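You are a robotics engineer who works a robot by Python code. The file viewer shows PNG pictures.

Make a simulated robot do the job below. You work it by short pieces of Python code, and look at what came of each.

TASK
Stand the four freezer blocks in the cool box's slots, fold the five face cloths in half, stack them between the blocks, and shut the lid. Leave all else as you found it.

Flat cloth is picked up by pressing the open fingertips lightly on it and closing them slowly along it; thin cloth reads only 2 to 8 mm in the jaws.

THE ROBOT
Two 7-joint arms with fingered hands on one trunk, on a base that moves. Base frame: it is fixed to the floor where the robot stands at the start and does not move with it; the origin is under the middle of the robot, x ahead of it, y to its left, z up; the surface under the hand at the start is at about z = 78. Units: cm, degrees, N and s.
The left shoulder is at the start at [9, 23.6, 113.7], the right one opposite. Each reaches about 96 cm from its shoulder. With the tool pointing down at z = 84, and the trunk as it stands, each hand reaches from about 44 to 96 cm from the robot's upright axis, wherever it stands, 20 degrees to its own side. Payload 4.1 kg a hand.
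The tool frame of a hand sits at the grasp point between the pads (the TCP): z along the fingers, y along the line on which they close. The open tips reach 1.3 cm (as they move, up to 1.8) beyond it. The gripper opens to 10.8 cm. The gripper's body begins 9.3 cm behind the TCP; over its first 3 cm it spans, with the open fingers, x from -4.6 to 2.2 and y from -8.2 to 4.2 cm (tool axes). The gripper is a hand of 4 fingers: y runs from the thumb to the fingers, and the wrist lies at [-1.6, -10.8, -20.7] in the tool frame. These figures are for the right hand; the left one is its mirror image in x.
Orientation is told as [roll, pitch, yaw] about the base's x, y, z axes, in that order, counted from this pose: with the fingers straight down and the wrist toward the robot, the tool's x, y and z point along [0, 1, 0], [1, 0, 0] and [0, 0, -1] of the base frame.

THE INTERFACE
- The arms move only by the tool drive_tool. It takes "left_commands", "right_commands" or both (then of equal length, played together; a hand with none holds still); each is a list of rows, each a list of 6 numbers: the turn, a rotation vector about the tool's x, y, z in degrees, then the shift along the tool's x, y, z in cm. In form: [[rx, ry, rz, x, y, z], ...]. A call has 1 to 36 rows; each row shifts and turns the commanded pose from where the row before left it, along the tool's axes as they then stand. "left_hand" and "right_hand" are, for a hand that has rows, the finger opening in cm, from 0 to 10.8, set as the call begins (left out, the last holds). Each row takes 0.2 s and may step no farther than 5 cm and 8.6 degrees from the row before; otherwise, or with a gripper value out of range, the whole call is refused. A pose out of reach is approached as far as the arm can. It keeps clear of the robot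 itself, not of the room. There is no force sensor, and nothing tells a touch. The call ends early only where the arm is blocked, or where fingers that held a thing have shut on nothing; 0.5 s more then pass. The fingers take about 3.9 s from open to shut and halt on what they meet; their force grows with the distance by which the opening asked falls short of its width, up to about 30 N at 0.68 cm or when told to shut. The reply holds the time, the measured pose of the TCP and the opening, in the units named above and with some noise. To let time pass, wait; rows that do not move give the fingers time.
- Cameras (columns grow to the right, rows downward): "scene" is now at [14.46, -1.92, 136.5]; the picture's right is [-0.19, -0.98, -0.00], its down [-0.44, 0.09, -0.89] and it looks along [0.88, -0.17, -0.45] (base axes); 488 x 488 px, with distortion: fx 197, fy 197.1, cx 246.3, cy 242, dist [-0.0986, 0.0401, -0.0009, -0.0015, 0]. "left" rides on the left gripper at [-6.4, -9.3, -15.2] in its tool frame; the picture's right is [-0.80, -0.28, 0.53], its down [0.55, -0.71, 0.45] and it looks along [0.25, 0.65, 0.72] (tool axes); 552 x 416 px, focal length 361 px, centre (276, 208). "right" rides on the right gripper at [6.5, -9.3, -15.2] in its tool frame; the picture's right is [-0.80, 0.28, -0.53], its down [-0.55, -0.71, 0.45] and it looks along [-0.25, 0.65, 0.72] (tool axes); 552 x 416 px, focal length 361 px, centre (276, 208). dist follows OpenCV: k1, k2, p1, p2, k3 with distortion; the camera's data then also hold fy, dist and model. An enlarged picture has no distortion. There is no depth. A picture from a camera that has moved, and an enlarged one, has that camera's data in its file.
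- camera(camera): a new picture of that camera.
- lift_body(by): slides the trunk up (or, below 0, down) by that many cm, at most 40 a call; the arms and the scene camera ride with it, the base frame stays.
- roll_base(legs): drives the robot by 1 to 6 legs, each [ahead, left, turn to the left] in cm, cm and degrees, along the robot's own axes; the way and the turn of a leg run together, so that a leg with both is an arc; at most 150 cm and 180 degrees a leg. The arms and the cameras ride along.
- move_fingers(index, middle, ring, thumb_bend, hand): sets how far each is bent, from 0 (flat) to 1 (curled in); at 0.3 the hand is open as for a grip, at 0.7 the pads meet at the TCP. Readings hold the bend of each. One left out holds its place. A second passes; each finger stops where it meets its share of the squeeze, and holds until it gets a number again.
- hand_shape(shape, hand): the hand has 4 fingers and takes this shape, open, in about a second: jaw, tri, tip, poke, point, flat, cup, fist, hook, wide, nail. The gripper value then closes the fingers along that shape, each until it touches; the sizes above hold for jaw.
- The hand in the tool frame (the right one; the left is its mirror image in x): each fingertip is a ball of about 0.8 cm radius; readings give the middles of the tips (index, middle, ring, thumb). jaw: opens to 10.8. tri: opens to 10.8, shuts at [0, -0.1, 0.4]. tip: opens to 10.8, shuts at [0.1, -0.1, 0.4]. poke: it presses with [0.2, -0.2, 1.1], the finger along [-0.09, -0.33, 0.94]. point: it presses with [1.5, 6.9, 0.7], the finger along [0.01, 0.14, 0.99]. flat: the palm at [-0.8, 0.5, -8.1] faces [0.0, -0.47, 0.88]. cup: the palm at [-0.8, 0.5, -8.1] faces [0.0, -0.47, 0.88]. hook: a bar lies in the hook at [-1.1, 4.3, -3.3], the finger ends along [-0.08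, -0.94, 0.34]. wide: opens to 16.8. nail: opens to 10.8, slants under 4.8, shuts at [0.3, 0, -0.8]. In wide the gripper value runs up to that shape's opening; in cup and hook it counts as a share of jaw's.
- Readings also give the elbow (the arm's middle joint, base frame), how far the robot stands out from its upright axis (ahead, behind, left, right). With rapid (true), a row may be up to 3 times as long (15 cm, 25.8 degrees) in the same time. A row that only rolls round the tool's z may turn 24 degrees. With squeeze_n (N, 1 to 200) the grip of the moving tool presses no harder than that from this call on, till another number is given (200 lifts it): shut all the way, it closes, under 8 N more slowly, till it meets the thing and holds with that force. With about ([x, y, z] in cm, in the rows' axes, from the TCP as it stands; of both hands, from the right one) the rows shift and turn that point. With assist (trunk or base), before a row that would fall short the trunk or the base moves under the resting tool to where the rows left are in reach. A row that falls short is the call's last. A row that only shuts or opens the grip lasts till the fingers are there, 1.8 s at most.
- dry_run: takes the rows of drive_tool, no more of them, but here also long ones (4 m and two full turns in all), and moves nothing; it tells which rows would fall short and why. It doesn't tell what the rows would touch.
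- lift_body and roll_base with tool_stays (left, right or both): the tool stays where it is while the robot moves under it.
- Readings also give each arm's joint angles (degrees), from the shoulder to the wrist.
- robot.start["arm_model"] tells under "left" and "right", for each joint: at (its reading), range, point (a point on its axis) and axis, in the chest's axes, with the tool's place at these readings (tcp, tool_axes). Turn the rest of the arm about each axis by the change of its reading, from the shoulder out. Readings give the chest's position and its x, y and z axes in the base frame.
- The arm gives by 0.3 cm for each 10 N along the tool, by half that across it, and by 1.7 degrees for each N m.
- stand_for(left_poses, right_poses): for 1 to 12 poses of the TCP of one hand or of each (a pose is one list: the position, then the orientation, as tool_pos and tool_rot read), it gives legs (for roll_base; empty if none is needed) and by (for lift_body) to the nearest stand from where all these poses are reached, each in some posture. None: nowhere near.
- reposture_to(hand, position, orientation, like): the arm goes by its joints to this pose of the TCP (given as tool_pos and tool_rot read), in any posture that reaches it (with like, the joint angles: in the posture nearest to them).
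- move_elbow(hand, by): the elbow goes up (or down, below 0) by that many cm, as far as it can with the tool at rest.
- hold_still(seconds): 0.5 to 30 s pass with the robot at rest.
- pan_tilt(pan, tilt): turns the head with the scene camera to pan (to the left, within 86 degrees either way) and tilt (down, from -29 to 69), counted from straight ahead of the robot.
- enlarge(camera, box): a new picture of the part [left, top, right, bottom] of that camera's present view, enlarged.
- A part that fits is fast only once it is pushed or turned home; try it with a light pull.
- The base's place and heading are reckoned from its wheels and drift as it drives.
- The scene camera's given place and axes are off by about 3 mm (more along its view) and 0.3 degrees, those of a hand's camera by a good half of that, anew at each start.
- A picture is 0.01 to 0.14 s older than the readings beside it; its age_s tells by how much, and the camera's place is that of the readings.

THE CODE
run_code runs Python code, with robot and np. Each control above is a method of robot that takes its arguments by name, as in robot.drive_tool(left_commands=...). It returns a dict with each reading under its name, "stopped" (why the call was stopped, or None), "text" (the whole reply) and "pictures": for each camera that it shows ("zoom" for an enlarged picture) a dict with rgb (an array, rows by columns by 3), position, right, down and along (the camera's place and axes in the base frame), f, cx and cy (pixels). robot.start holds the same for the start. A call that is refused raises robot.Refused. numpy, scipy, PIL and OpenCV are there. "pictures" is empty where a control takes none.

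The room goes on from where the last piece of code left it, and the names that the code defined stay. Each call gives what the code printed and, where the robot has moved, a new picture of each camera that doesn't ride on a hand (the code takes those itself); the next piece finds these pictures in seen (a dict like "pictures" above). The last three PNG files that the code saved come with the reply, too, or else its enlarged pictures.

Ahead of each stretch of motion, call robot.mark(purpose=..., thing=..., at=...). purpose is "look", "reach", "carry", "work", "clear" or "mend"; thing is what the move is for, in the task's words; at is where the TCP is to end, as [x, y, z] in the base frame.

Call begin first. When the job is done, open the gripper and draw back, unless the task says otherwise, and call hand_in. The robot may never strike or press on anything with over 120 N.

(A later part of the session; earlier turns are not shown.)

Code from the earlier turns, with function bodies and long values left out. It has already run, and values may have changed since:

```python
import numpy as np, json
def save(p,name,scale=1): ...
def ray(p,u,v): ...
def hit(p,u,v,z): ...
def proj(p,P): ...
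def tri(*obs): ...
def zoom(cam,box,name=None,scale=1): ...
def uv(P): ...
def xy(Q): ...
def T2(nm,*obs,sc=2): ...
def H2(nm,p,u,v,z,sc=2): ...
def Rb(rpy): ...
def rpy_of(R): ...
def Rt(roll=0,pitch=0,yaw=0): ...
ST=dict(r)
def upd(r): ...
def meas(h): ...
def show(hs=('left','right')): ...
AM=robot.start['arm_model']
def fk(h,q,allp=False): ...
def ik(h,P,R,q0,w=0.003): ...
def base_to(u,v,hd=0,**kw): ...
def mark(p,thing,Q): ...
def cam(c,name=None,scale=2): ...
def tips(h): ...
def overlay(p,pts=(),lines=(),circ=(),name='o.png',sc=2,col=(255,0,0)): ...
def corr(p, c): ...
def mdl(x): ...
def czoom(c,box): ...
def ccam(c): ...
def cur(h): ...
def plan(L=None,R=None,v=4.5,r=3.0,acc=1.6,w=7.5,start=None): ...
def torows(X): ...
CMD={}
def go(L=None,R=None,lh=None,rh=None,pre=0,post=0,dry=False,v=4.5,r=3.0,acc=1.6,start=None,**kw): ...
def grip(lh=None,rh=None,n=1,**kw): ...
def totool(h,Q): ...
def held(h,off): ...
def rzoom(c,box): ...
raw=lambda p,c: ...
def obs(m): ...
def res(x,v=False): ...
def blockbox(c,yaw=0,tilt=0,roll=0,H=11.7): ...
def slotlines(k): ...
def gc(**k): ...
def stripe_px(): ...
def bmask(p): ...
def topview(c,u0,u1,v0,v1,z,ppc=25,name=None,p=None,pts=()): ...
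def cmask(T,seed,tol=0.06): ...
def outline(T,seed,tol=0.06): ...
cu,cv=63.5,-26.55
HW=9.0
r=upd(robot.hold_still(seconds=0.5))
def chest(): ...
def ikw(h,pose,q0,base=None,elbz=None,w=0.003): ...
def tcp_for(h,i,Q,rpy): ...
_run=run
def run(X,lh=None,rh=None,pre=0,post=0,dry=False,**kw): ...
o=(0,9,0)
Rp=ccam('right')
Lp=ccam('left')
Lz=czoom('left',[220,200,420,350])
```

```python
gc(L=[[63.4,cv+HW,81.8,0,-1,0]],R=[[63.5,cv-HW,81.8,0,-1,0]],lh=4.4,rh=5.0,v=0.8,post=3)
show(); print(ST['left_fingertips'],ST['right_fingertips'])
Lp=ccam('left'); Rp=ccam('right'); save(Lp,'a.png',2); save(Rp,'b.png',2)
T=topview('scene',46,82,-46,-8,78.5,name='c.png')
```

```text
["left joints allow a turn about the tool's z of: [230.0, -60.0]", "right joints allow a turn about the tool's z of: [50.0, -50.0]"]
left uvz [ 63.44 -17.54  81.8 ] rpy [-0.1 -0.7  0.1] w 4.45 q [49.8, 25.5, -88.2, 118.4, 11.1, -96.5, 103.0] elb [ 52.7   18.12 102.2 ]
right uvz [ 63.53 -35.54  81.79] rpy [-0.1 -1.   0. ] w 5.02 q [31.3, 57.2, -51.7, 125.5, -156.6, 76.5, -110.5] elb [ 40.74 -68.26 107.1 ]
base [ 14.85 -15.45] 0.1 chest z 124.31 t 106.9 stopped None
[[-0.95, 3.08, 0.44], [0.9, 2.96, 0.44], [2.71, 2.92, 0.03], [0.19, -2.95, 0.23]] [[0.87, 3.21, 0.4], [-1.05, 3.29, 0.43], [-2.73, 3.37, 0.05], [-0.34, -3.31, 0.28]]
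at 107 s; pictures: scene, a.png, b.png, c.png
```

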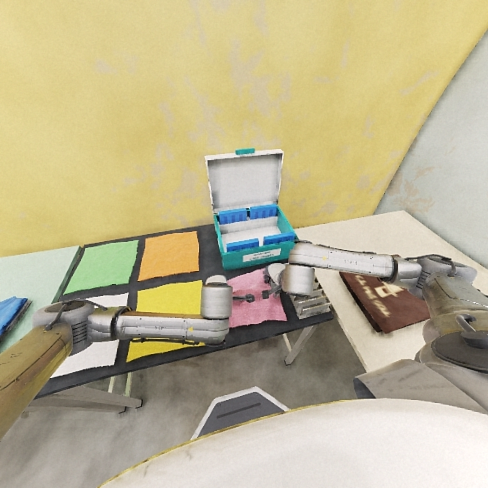

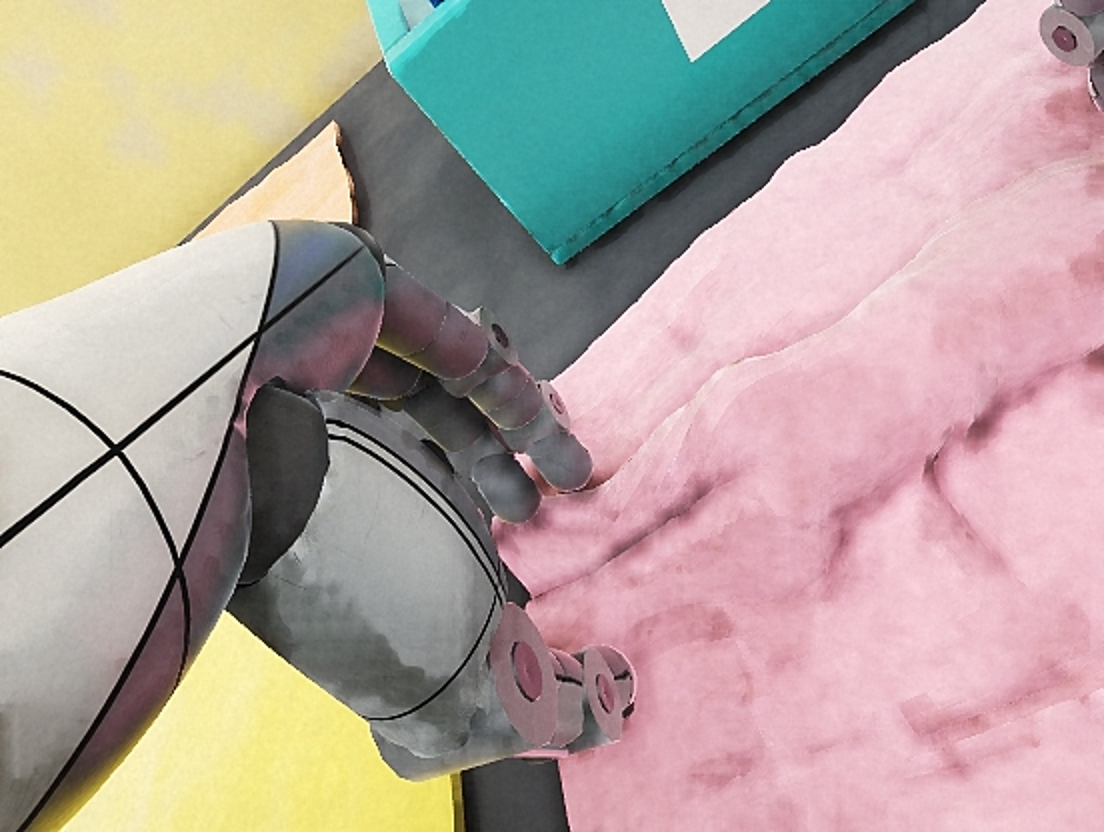

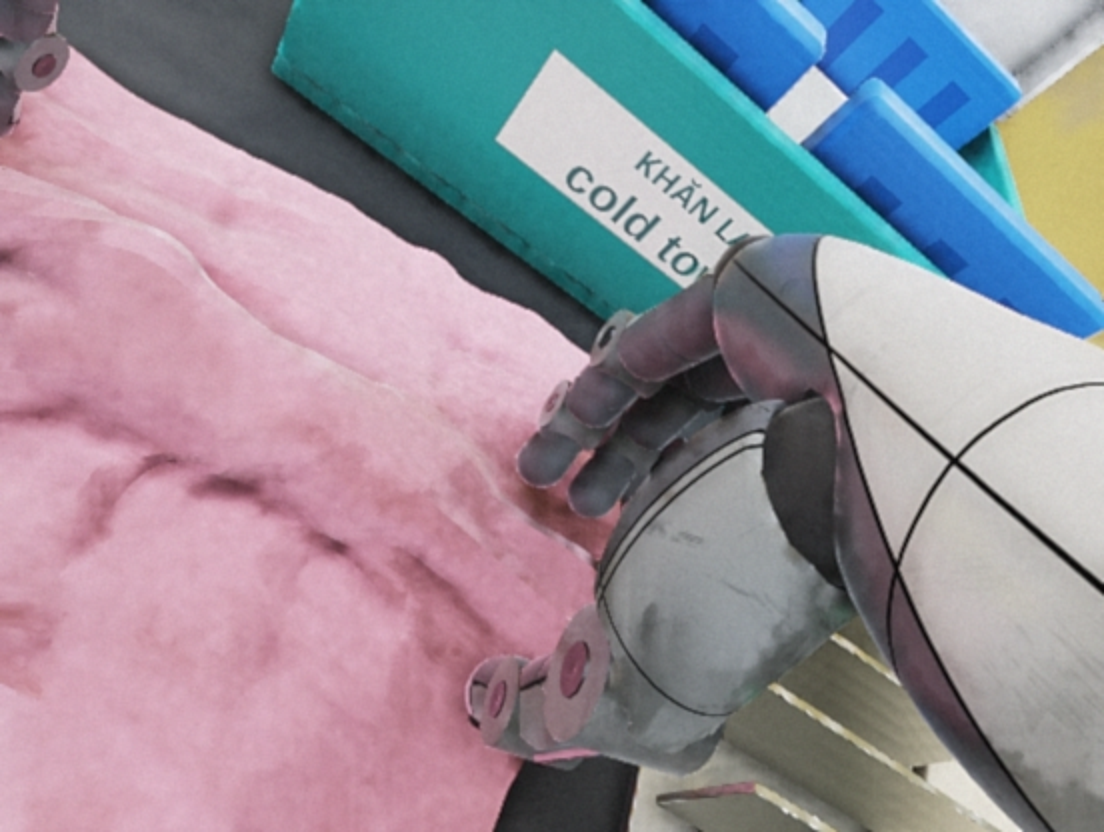

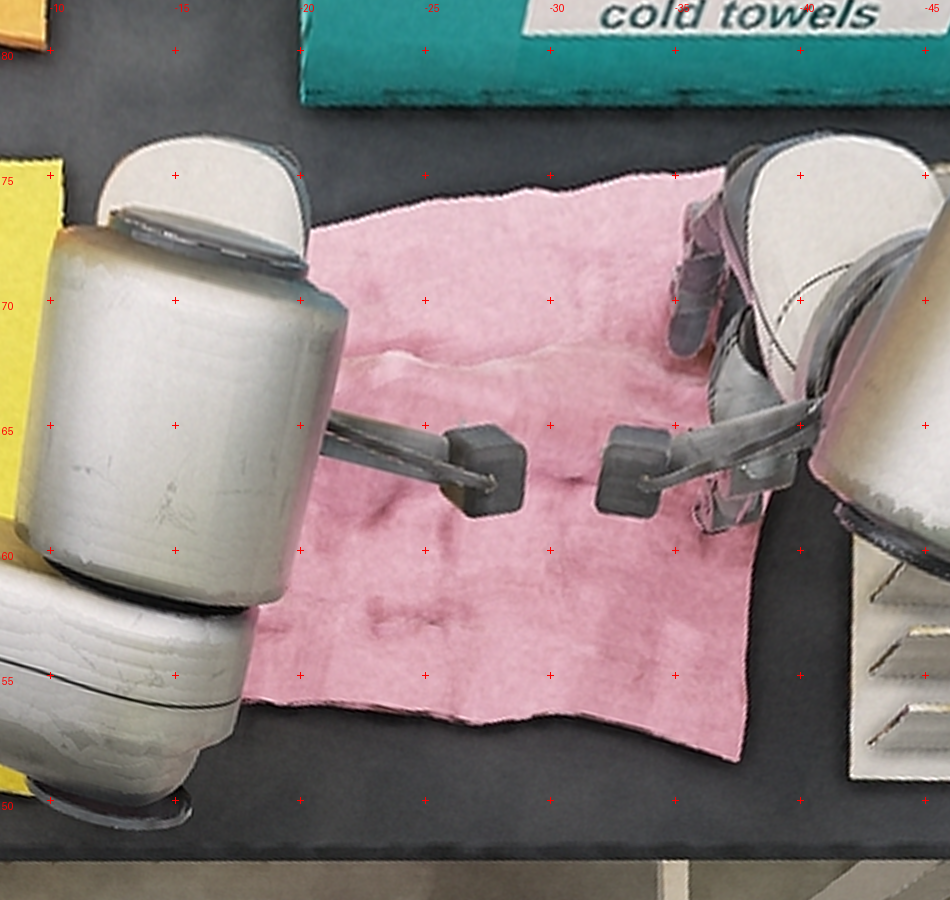

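```python
mark('work','pink face cloth',[63.6,-35.3,79.45])
gc(L=[[63.35,-17.8,79.45]],R=[[63.65,-35.3,79.45]],v=0.7)
show(); print(ST['left_fingertips'],ST['right_fingertips'])
grip(lh=0,rh=0,n=3,squeeze_n=12)
show(); print(ST['left_fingertips'],ST['right_fingertips'])
Lp=czoom('left',[200,200,400,350]); Rp=czoom('right',[150,200,350,350]); save(Lp,'a.png',2); save(Rp,'b.png',2)
T=topview('scene',46,82,-46,-8,78.5,name='c.png')
```

```text
["left joints allow a turn about the tool's z of: [230.0, -30.0]", "right joints allow a turn about the tool's z of: [350.0, -50.0]"]
left uvz [ 63.35 -17.9   79.61] rpy [-0.1 -1.   0. ] w 4.49 q [48.3, 24.6, -89.6, 115.2, 8.8, -94.1, 103.2] elb [ 51.99  17.79 101.2 ]
right uvz [ 63.64 -35.32  79.51] rpy [-0.2 -0.9 -0.1] w 5.04 q [30.3, 55.6, -53.2, 122.8, -159.1, 74.5, -110.4] elb [ 40.46 -67.68 105.9 ]
base [ 14.85 -15.45] 0.1 chest z 124.33 t 108.2 stopped None
[[-0.92, 2.89, 0.55], [1.0, 2.95, 0.37], [2.71, 2.92, 0.03], [0.27, -2.97, 0.23]] [[0.87, 3.21, 0.4], [-1.05, 3.29, 0.43], [-2.73, 3.37, 0.05], [-0.34, -3.31, 0.28]]
left uvz [ 63.34 -17.87  79.61] rpy [-0.1 -0.9 -0.1] w 0.11 q [48.3, 24.6, -89.5, 115.2, 8.9, -94.0, 103.1] elb [ 51.99  17.79 101.2 ]
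right uvz [ 63.61 -35.3   79.59] rpy [-0.1 -0.9 -0.1] w 0.0 q [30.3, 55.7, -53.1, 122.9, -159.1, 74.6, -110.3] elb [ 40.46 -67.68 106.  ]
base [ 14.85 -15.45] 0.1 chest z 124.32 t 111.5 stopped None
[[-0.84, 0.48, 0.48], [1.03, 0.87, 0.36], [2.64, 0.12, 0.05], [0.0, -1.38, 0.3]] [[0.77, -0.07, 0.28], [-0.87, 0.34, 0.49], [-2.68, 0.11, 0.11], [0.01, -1.74, 0.27]]
at 111 s; pictures: scene, a.png, b.png, c.png
```

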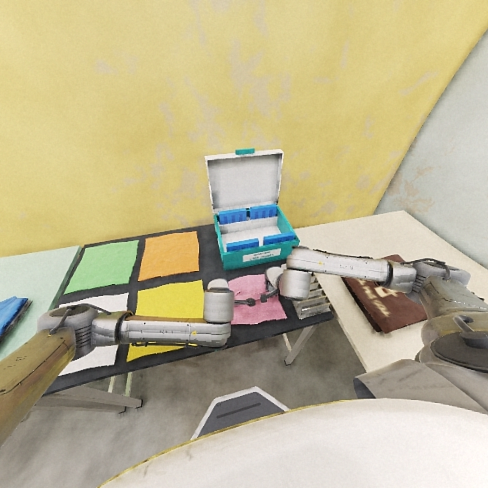

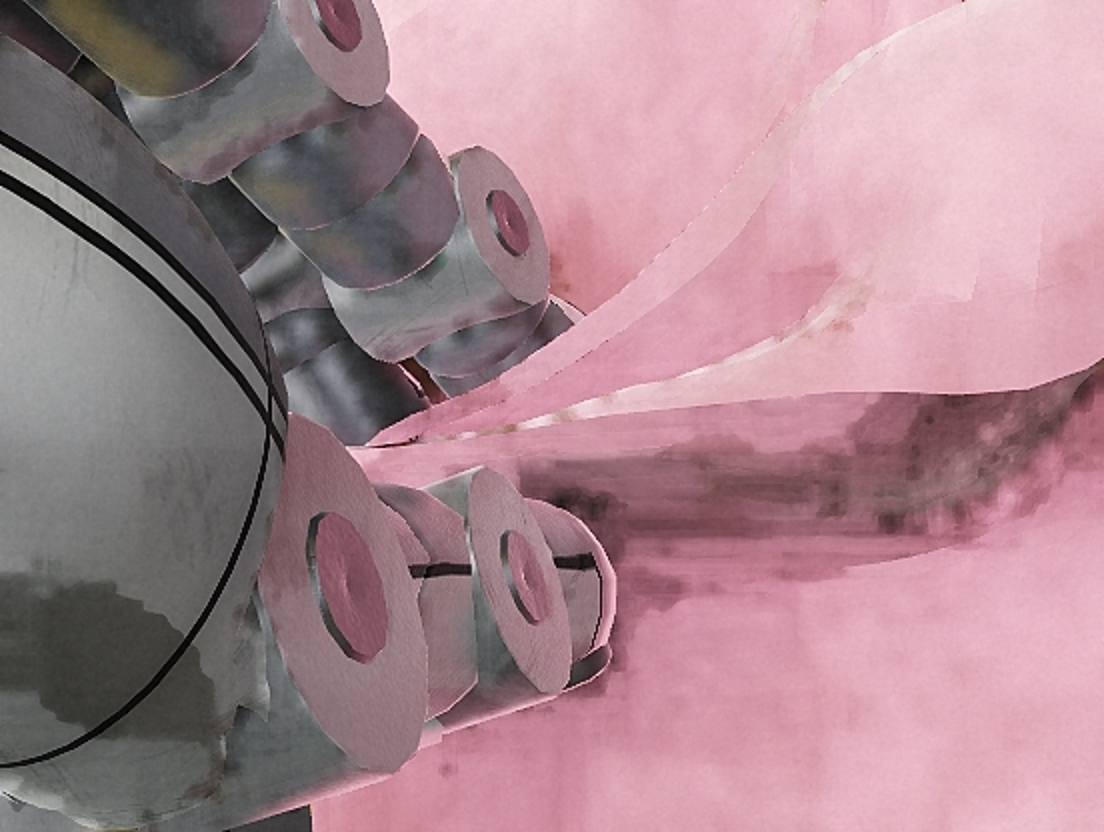

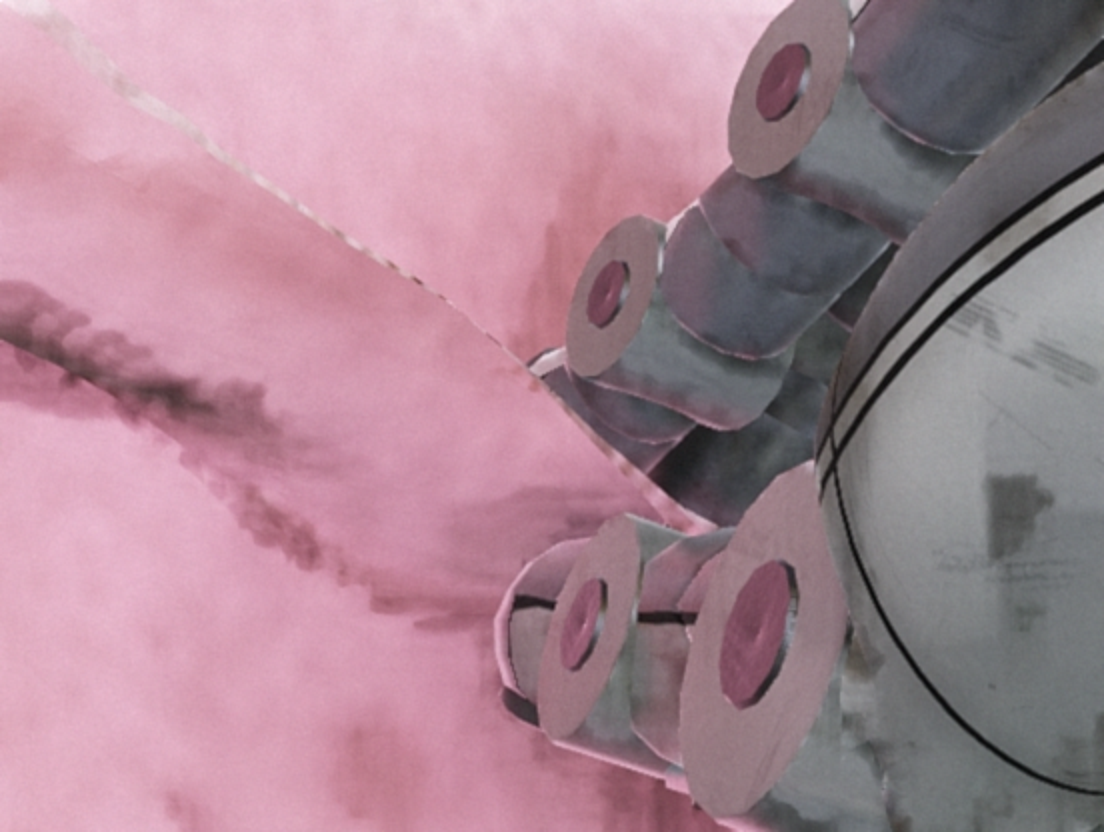

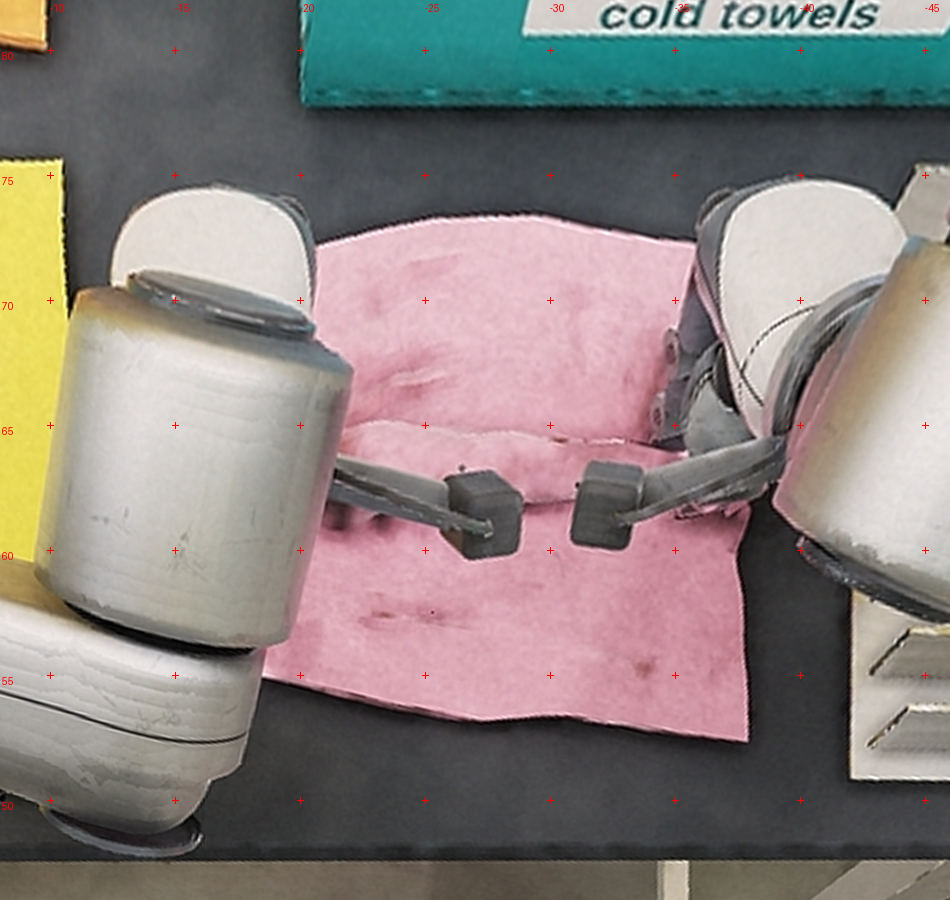

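```python
gc(L=[[63.2,-17.8,83,0,-1,0],[61.5,-17.8,89,0,0,0],[59.5,-17.8,93]],R=[[63.5,-35.3,83,0,-1,0],[61.8,-35.3,89,0,0,0],[59.8,-35.3,93]],v=[1.2,1.8,1.5],acc=0.6)
show(); print(ST['left_fingertips'],ST['right_fingertips'])
Lp=ccam('left'); Rp=ccam('right'); save(Lp,'a.png',2); save(Rp,'b.png',2)
Zs=czoom('scene',[190,250,330,390]); save(Zs,'c.png',2)
```

```text
["left joints allow a turn about the tool's z of: [290.0, -40.0]", "right joints allow a turn about the tool's z of: [40.0, -50.0]"]
left uvz [ 59.52 -17.75  92.96] rpy [ 0.1  0.1 -0.1] w 0.04 q [54.8, 23.7, -80.0, 134.3, 21.3, -114.9, 103.9] elb [ 55.16  16.07 104.9 ]
right uvz [ 59.83 -35.27  93.  ] rpy [-0.2  0.  -0.2] w 0.0 q [38.9, 62.3, -44.2, 139.0, -142.0, 90.6, -107.2] elb [ 42.87 -69.6  112.4 ]
base [ 14.85 -15.45] 0.1 chest z 124.31 t 114.4 stopped None
[[-0.85, 0.47, 0.51], [1.0, 0.78, 0.54], [2.64, 0.12, 0.05], [-0.02, -1.3, 0.34]] [[0.77, -0.07, 0.28], [-0.87, 0.34, 0.49], [-2.68, 0.11, 0.11], [0.01, -1.74, 0.27]]
at 116 s; pictures: scene, a.png, b.png, c.png
```

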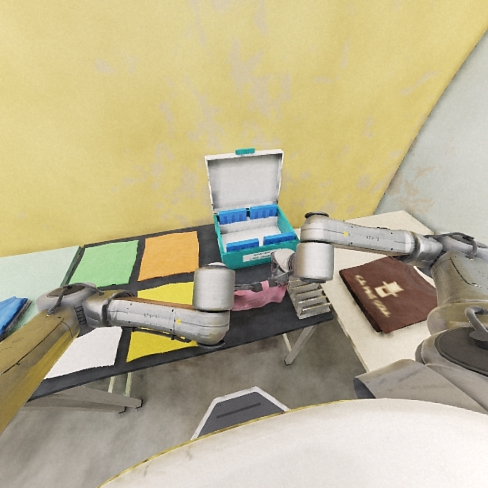

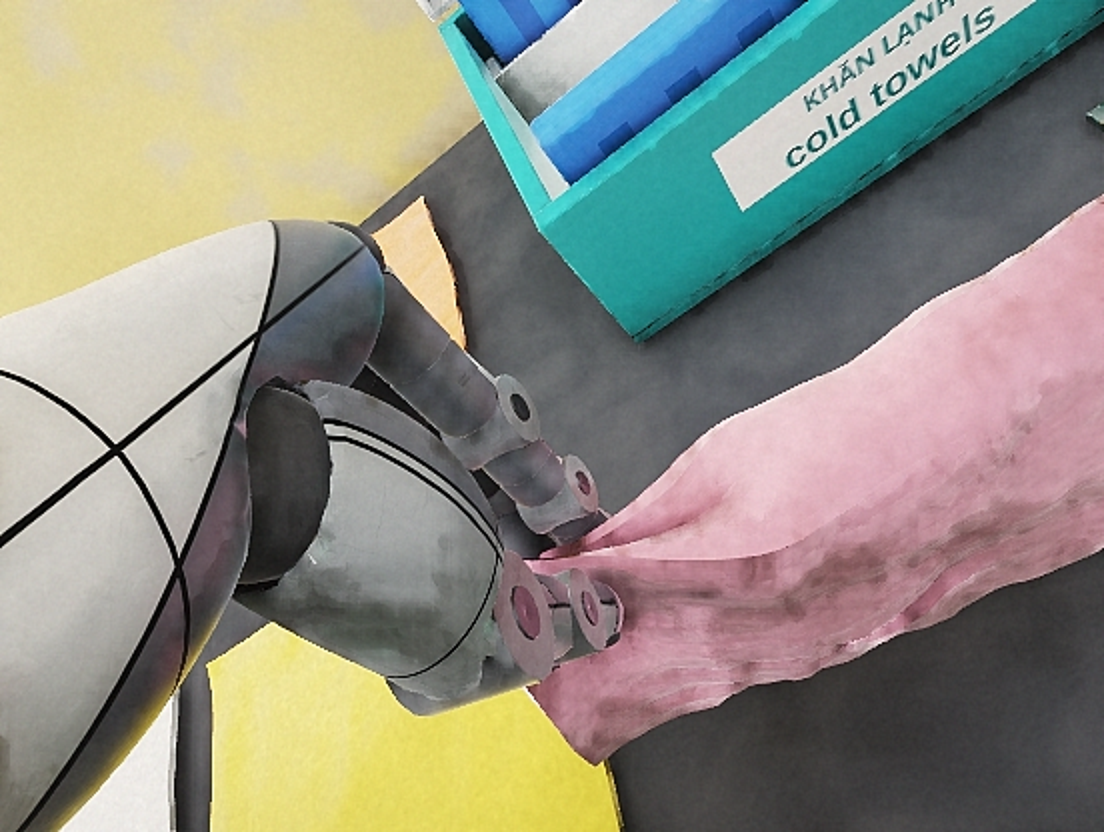

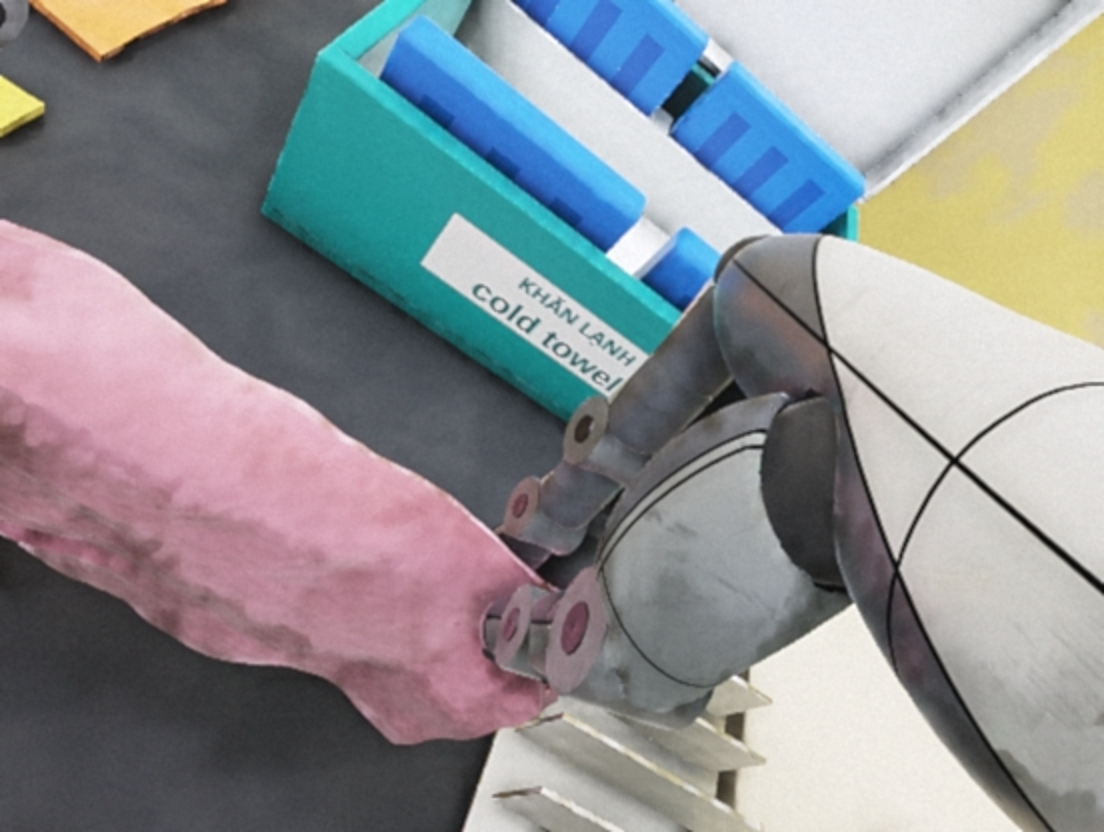

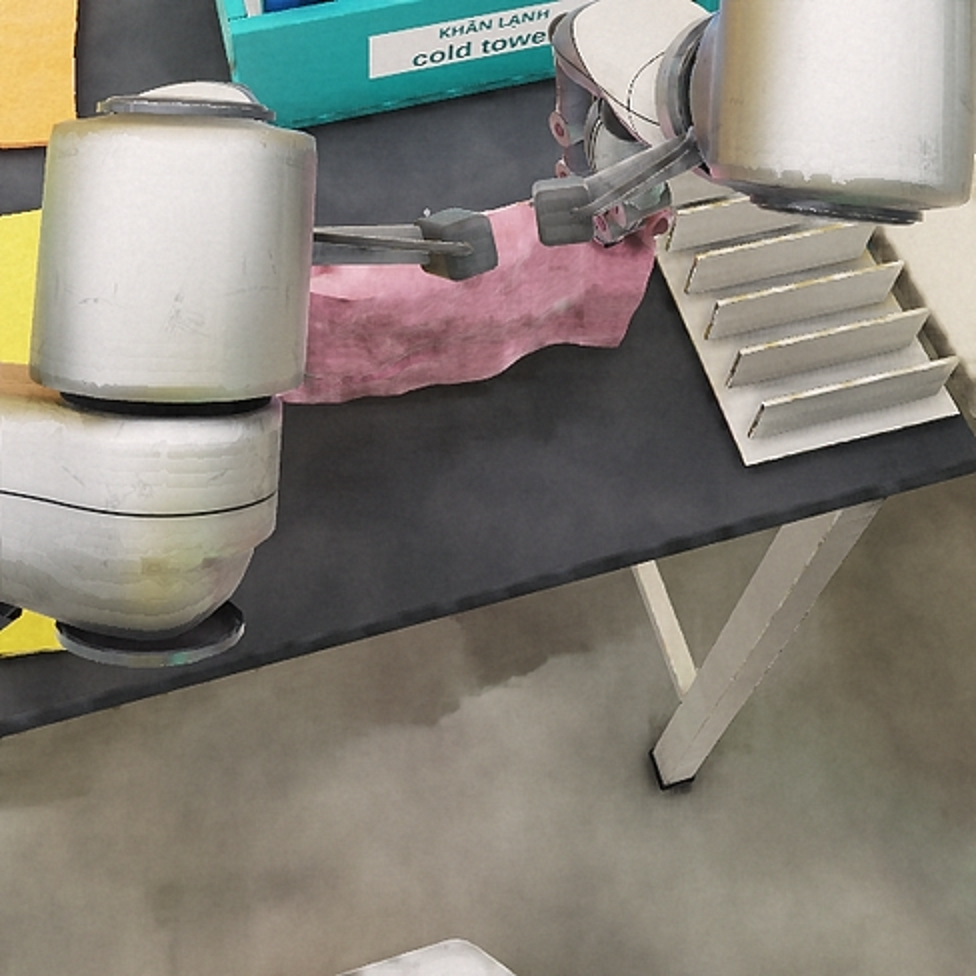

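```python
T2('NR corner',(Rp,395,742),(Zs,617,347))
T2('notch',(Rp,322,675),(Zs,550,345))
for z in (80,81,82,83,84): print(z,uv(hit(Lp,597/2,765/2,z)),uv(hit(Zs,420/2,385/2,z)),uv(hit(Rp,130/2,607/2,z)),uv(hit(Lp,900/2,632/2,z)))
```

```text
NR corner [ 57.34 -37.06  81.47] [0.09, 0.09]
notch [ 58.22 -33.57  81.59] [0.07, 0.07]
80 [ 58.65 -10.69  80.  ] [ 58.45 -26.45  80.  ] [ 57.72 -26.94  80.  ] [ 57.87 -23.44  80.  ]
81 [ 58.36 -11.17  81.  ] [ 57.99 -26.31  81.  ] [ 57.46 -27.    81.  ] [ 57.6  -23.47  81.  ]
82 [ 58.06 -11.66  82.  ] [ 57.53 -26.16  82.  ] [ 57.21 -27.06  82.  ] [ 57.33 -23.5   82.  ]
83 [ 57.76 -12.14  83.  ] [ 57.06 -26.02  83.  ] [ 56.95 -27.12  83.  ] [ 57.06 -23.53  83.  ]
84 [ 57.46 -12.62  84.  ] [ 56.6  -25.88  84.  ] [ 56.69 -27.18  84.  ] [ 56.79 -23.56  84.  ]
at 116 s; pictures: none, as the robot has not moved
```

```python
def both(path,vl,vr,du=0):
    L=[[p[0],vl,p[1]]+([0,p[2],0] if len(p)>2 else []) for p in path]; R=[[p[0]+du,vr,p[1]]+([0,p[2],0] if len(p)>2 else []) for p in path]
    return dict(L=L,R=R)
mark('work','pink face cloth',[71.5,-35.3,80.7])
gc(**both([(58.8,90.8,0),(60.5,89.2),(64.3,86.6),(68.3,83.4),(71.2,80.7)],-17.7,-35.4,0.4),v=1.2,r=1.5,acc=0.5)
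show()
Lp=ccam('left'); Rp=ccam('right'); save(Lp,'a.png',2); save(Rp,'b.png',2)
T=topview('scene',46,82,-46,-8,78.8,name='c.png')
```

```text
["left joints allow a turn about the tool's z of: [250.0, -40.0]", "right joints allow a turn about the tool's z of: [350.0, -40.0]"]
left uvz [ 71.22 -17.74  80.71] rpy [ 0.1  0.1 -0.1] w 0.04 q [53.2, 25.3, -84.5, 106.5, 16.5, -85.9, 97.5] elb [ 54.32  17.35 104.1 ]
right uvz [ 71.6  -35.37  80.67] rpy [-0.1  0.1 -0.2] w 0.0 q [37.0, 52.7, -51.4, 110.0, -151.2, 70.1, -117.7] elb [ 44.35 -65.76 107.  ]
base [ 14.85 -15.45] 0.1 chest z 124.27 t 120.0 stopped None
at 120 s; pictures: scene, a.png, b.png, c.png
```

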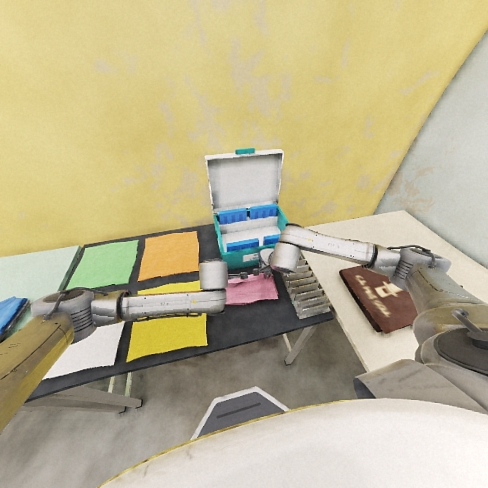

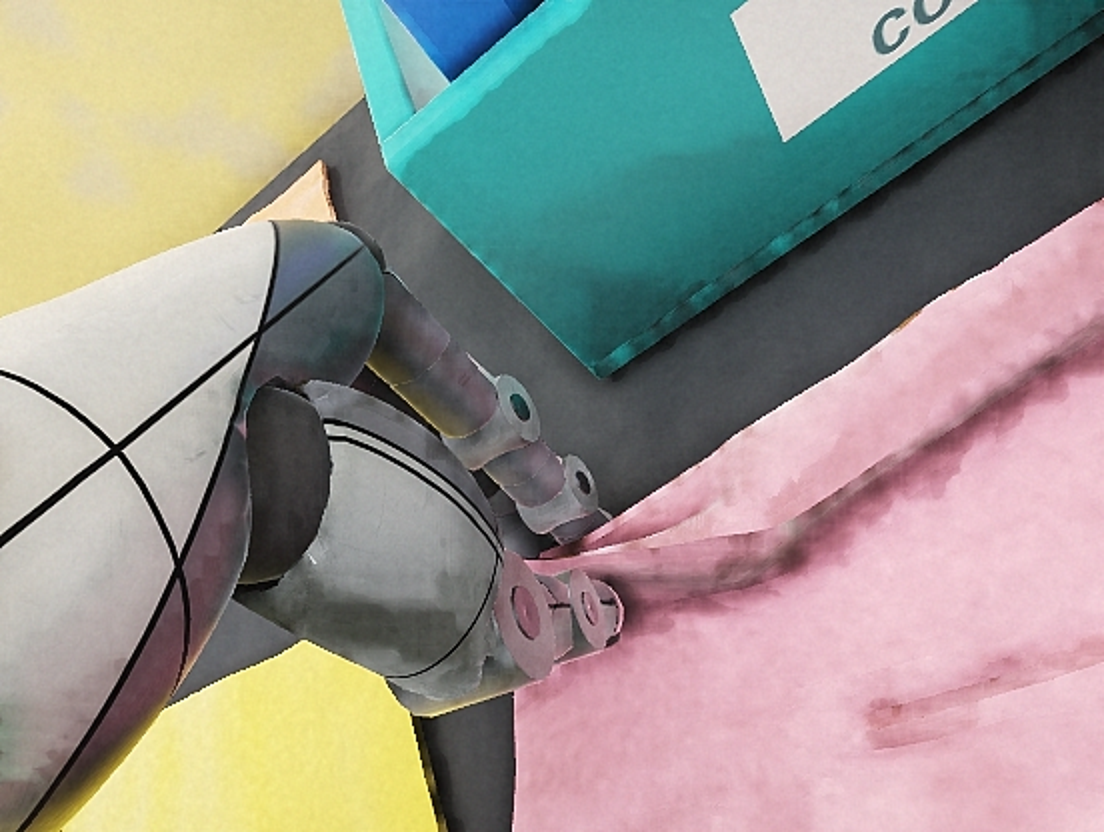

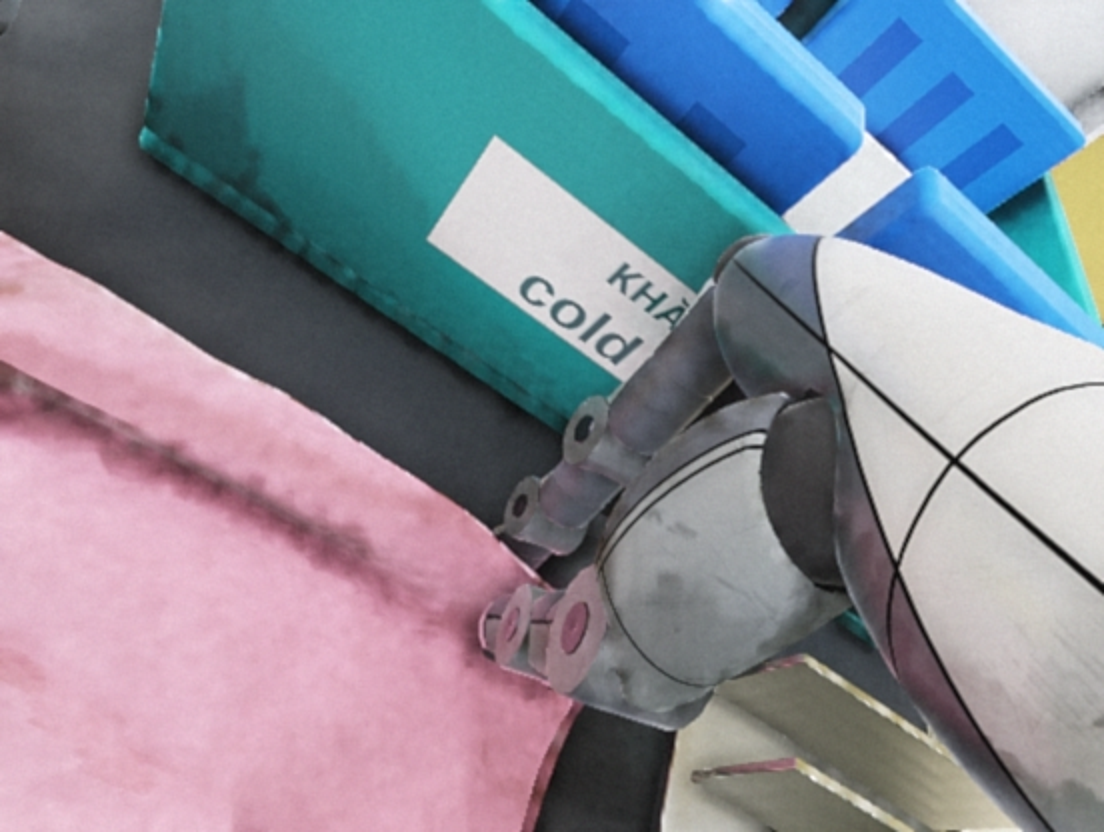

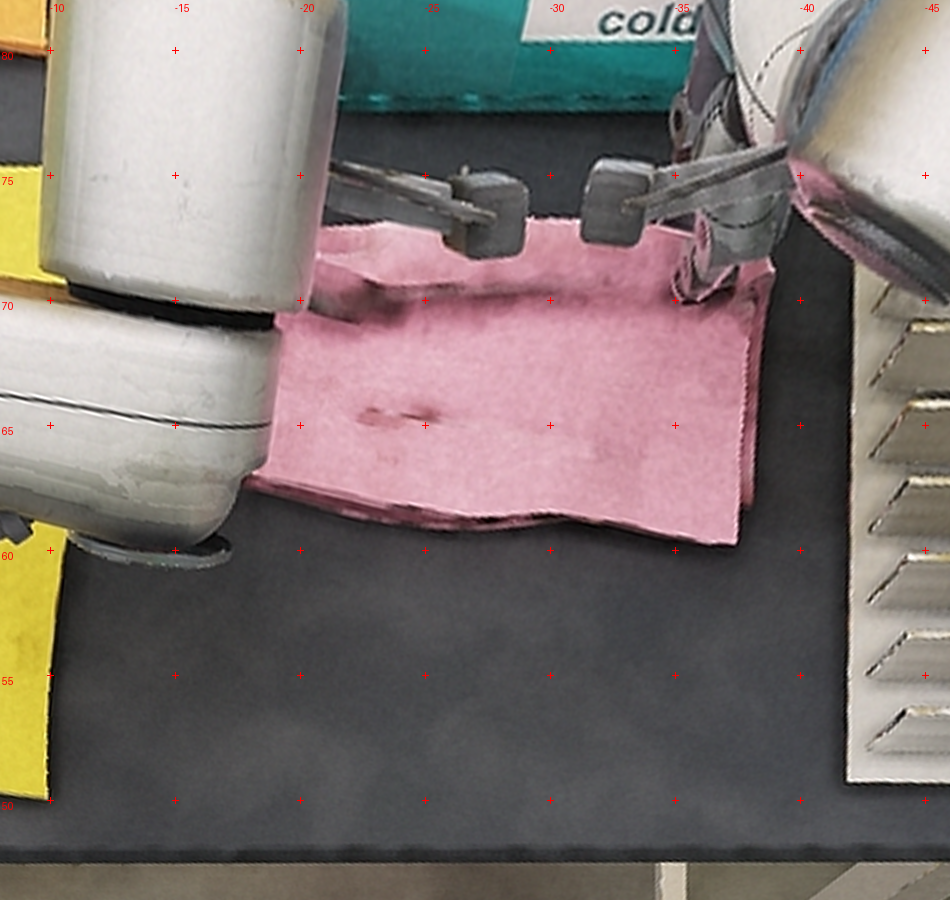

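```python
mark('clear','pink face cloth',[70,-35.4,88])
grip(lh=3.2,rh=3.2)
gc(**both([(71.4,84),(69,90)],-17.7,-35.4,0.4),v=[1.5,3],r=1.5)
show()
T=topview('scene',52,82,-46,-8,78.8,name='a.png')
Lp=ccam('left'); Rp=ccam('right'); save(Lp,'b.png',2); save(Rp,'c.png',2)
def feas(base,seq,cvv,hw=9):
    out=[]
    for h,sg in (('left',1),('right',-1)):
        q=ST[h+'_joint angles']; worst=0; mm=999; lo,hi=np.array(AM[h]['range']).T
        for (u,z,pi) in seq:
            q,e,el=ikw(h,np.array([u,cvv+sg*hw,z,0,pi,0.]),q,base=base); worst=max(worst,e); m=np.minimum(q-lo,hi-q)
            if m.min()<mm: mm=m.min(); j=int(m.argmin())+1
        out.append((round(float(worst),1),int(mm),j))
    return out
near=[(63.5,79.5,-1),(60,92.5,0),(71.5,80.7,0)]; far=[(93.3,79.5,-1),(84,92.5,0),(95,80.7,0)]
for nm,seq,us in (('near',near,(6,10,14)),('far',far,(14,18,22))):
  for bu in us:
    print(nm,bu,[(dv,feas((bu,-dv,124.4),seq,0)) for dv in (-15,-7,0,7,15)])
```

```text
["left joints allow a turn about the tool's z of: [90.0, -50.0]", "right joints allow a turn about the tool's z of: [310.0, -40.0]"]
left uvz [ 69.06 -17.7   90.03] rpy [ 0.1 -0.   0. ] w 3.28 q [58.0, 27.4, -78.8, 119.5, 23.5, -98.1, 97.7] elb [ 56.33  17.84 107.6 ]
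right uvz [ 69.49 -35.38  90.01] rpy [-0.2  0.  -0.2] w 3.34 q [42.2, 58.4, -47.1, 120.7, -142.4, 79.8, -115.9] elb [ 45.24 -67.62 111.7 ]
base [ 14.85 -15.45] 0.1 chest z 124.29 t 122.9 stopped None
near 6 [(-15, [(0.0, 13, 6), (0.0, 13, 5)]), (-7, [(0.0, 16, 6), (0.0, 8, 5)]), (0, [(0.0, 12, 4), (0.0, 4, 5)]), (7, [(0.0, 9, 4), (0.0, 2, 5)]), (15, [(0.0, 8, 4), (0.0, 1, 5)])]
near 10 [(-15, [(0.0, 7, 6), (0.0, 10, 5)]), (-7, [(0.0, 11, 6), (0.0, 5, 5)]), (0, [(0.0, 6, 4), (0.0, 2, 5)]), (7, [(0.0, 2, 4), (0.0, 1, 5)]), (15, [(0.0, 2, 4), (0.0, 1, 5)])]
near 14 [(-15, [(0.0, 1, 6), (0.0, 7, 5)]), (-7, [(0.0, 5, 6), (0.0, 3, 5)]), (0, [(0.0, 1, 4), (0.0, 1, 5)]), (7, [(0.0, 1, 4), (0.0, 1, 5)]), (15, [(0.8, 1, 3), (0.0, 1, 5)])]
far 14 [(-15, [(0.0, 25, 2), (0.0, 14, 7)]), (-7, [(0.0, 37, 6), (0.0, 21, 5)]), (0, [(0.0, 40, 6), (0.0, 16, 5)]), (7, [(0.0, 38, 4), (0.0, 12, 5)]), (15, [(0.0, 37, 4), (0.0, 5, 5)])]
far 18 [(-15, [(0.0, 30, 6), (0.0, 24, 7)]), (-7, [(0.0, 32, 6), (0.0, 19, 5)]), (0, [(0.0, 33, 4), (0.0, 14, 5)]), (7, [(0.0, 30, 4), (0.0, 10, 5)]), (15, [(0.0, 29, 4), (0.0, 6, 5)])]
far 22 [(-15, [(0.0, 24, 6), (0.0, 22, 5)]), (-7, [(0.0, 27, 6), (0.0, 16, 5)]), (0, [(0.0, 25, 4), (0.0, 12, 5)]), (7, [(0.0, 22, 4), (0.0, 8, 5)]), (15, [(0.0, 21, 4), (0.0, 5, 5)])]
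at 123 s; pictures: scene, a.png, b.png, c.png
```

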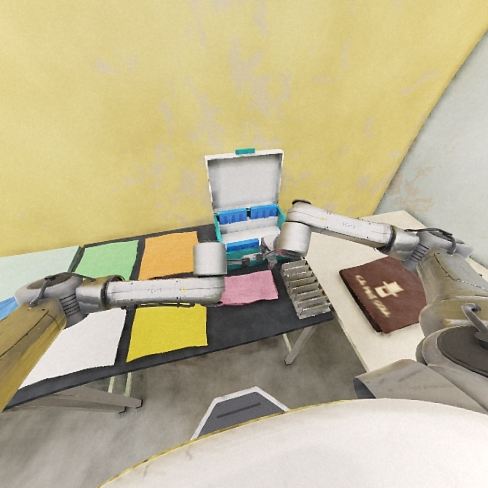

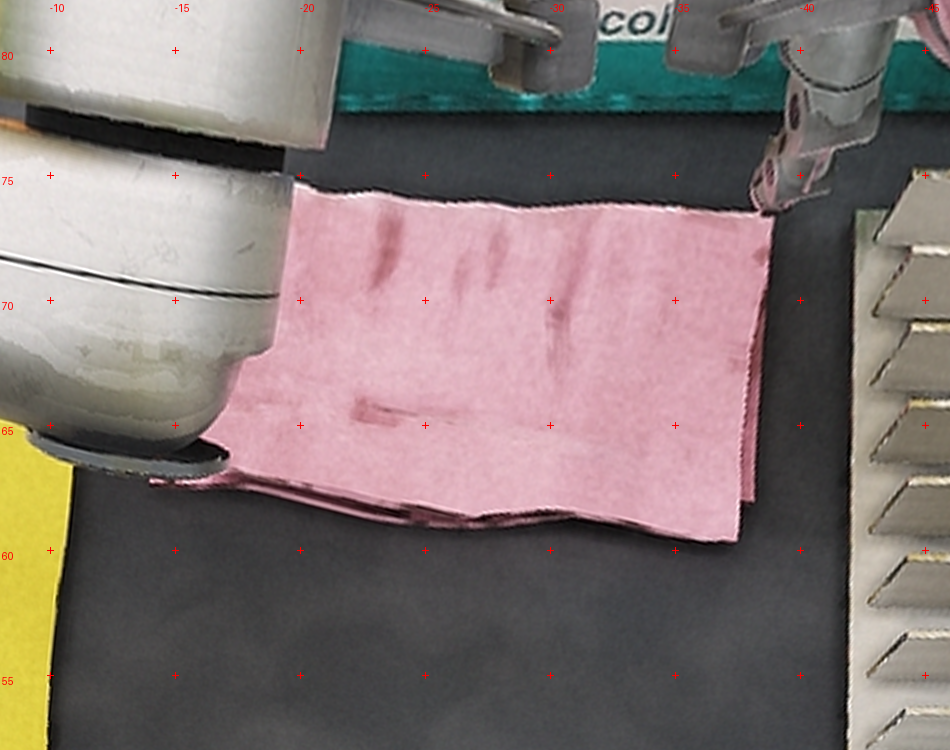

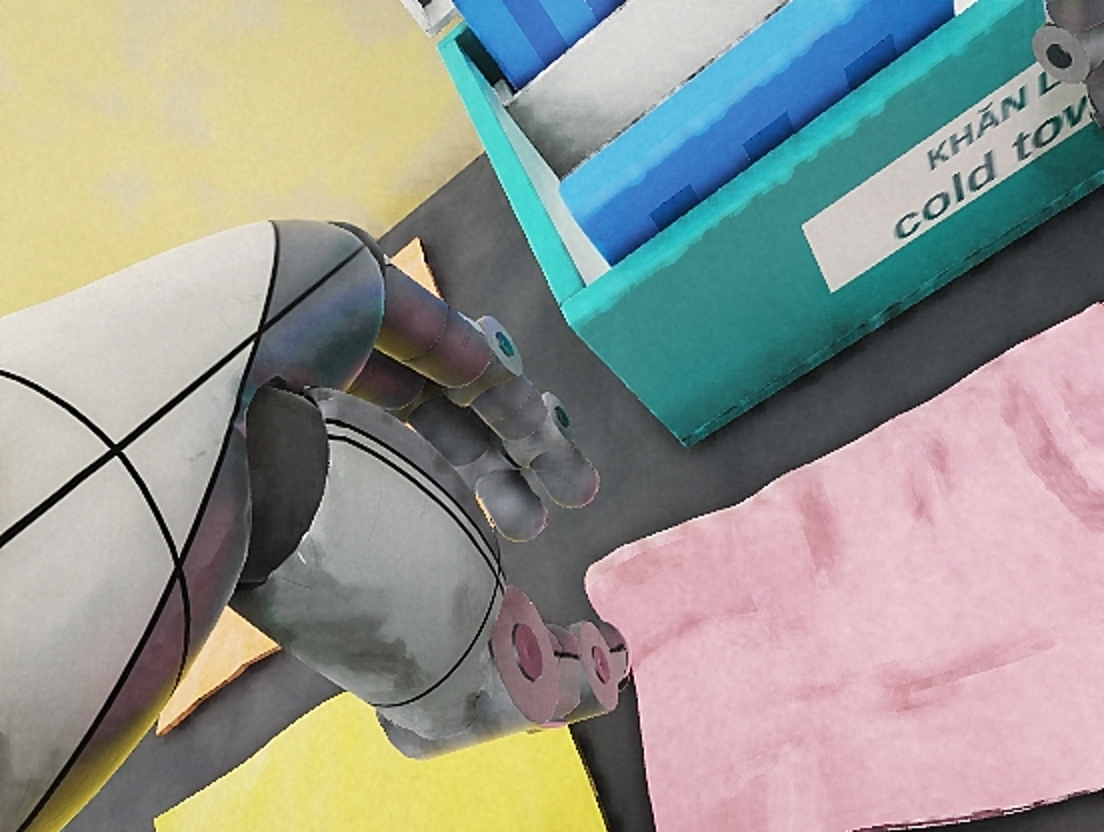

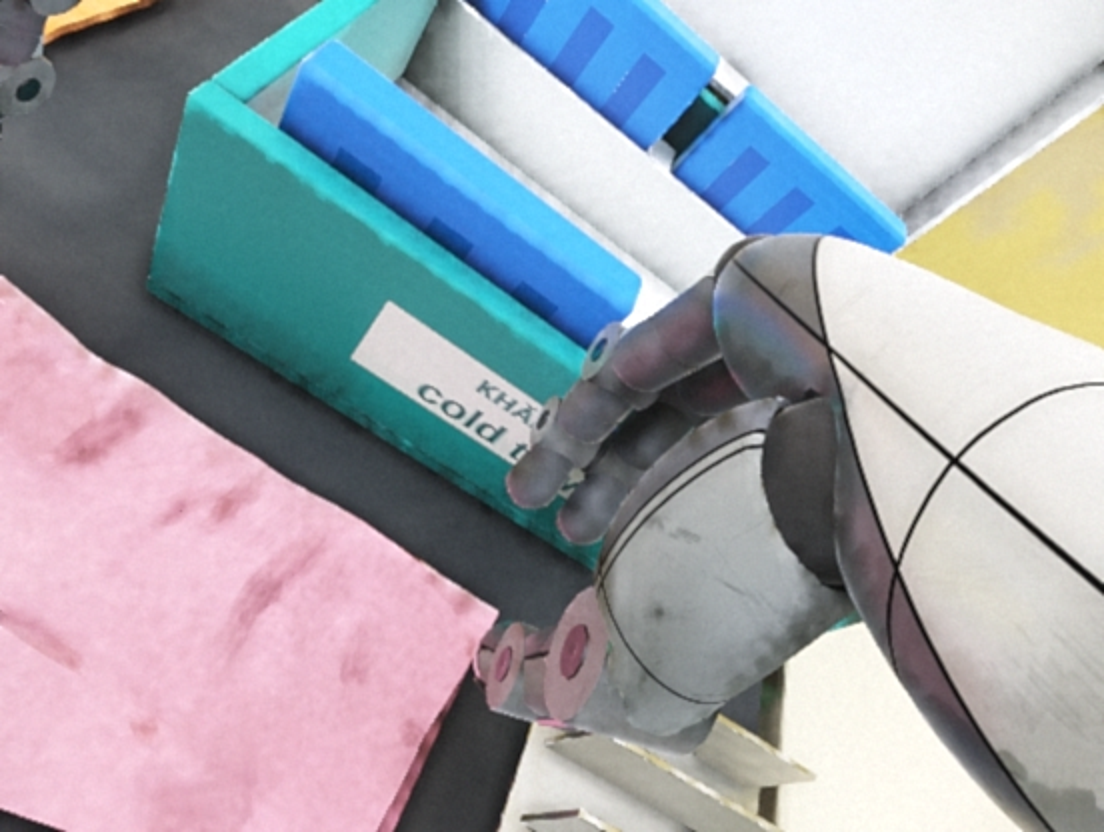

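```python
for bu in (11,12.5): print(bu,feas((bu,9,124.4),near,0),feas((bu,9,124.4),far,0))
mark('look','floor to the left',cur('right')[:3])
upd(robot.pan_tilt(pan=72,tilt=48))
p=ccam('scene')
def rect(u0,u1,v0,v1,z): return [xy([u0,v0,z]),xy([u1,v0,z]),xy([u1,v1,z]),xy([u0,v1,z]),xy([u0,v0,z])]
overlay(p,lines=[rect(-17,44,30,70,0)],name='a.png')
```

```text
11 [(0.0, 8, 6), (0.0, 6, 5)] [(0.0, 28, 2), (0.0, 12, 7)]
12.5 [(0.0, 6, 6), (0.0, 5, 5)] [(0.0, 33, 2), (0.0, 17, 7)]
at 125 s; pictures: scene, a.png
```

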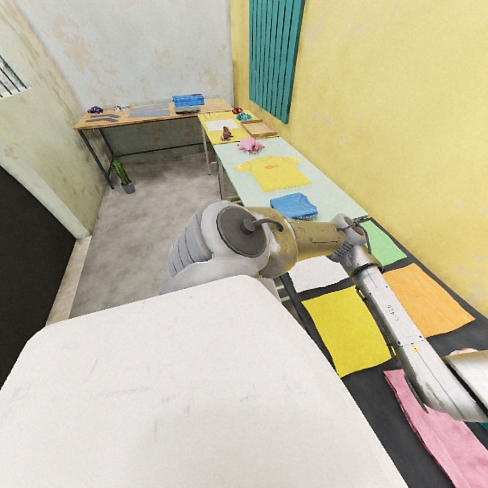

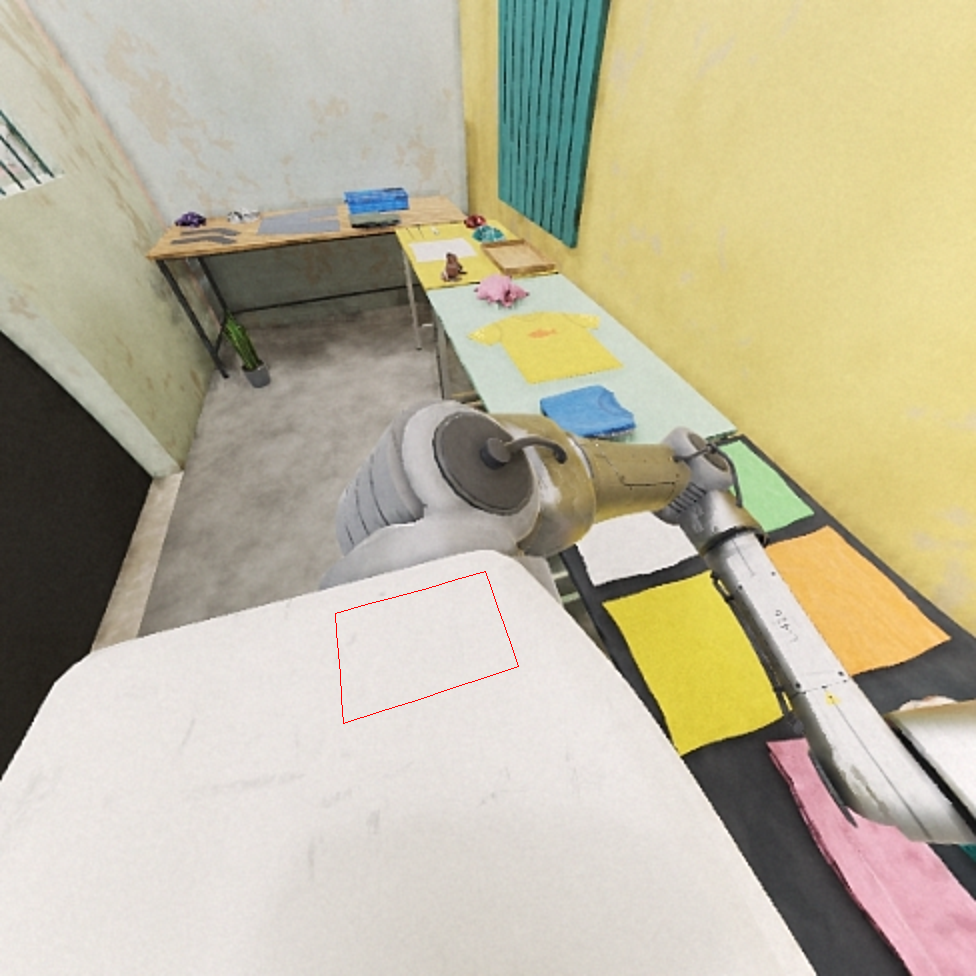

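```python
upd(robot.pan_tilt(pan=-10,tilt=47))
mark('reach','yellow face cloth',[63.5,-6.9,79.5])
base_to(12,11.3)
for h in ('left','right'): CMD[h]=cur(h)
show()
T=topview('scene',45,112,-22,50,78.5,ppc=14,name='a.png')
Lp=ccam('left'); Rp=ccam('right')
T1=topview('left',55,112,-25,25,78.5,ppc=16,name='b.png',p=Lp)
T2_=topview('right',55,112,-25,25,78.5,ppc=16,name='c.png',p=Rp)
```

```text
leg [-2.83, 26.75, -0.1]
left uvz [66.46  9.12 89.95] rpy [0.2 0.1 0.1] w 3.28 q [58.0, 27.4, -78.8, 119.4, 23.6, -98.0, 97.7] elb [ 53.58  44.8  107.5 ]
right uvz [66.92 -8.52 89.9 ] rpy [0.  0.1 0. ] w 3.34 q [42.2, 58.3, -47.2, 120.7, -142.4, 79.8, -115.8] elb [ 42.86 -40.61 111.7 ]
base [12.17 11.22] 0.3 chest z 124.29 t 128.9 stopped None
at 129 s; pictures: scene, a.png, b.png, c.png
```

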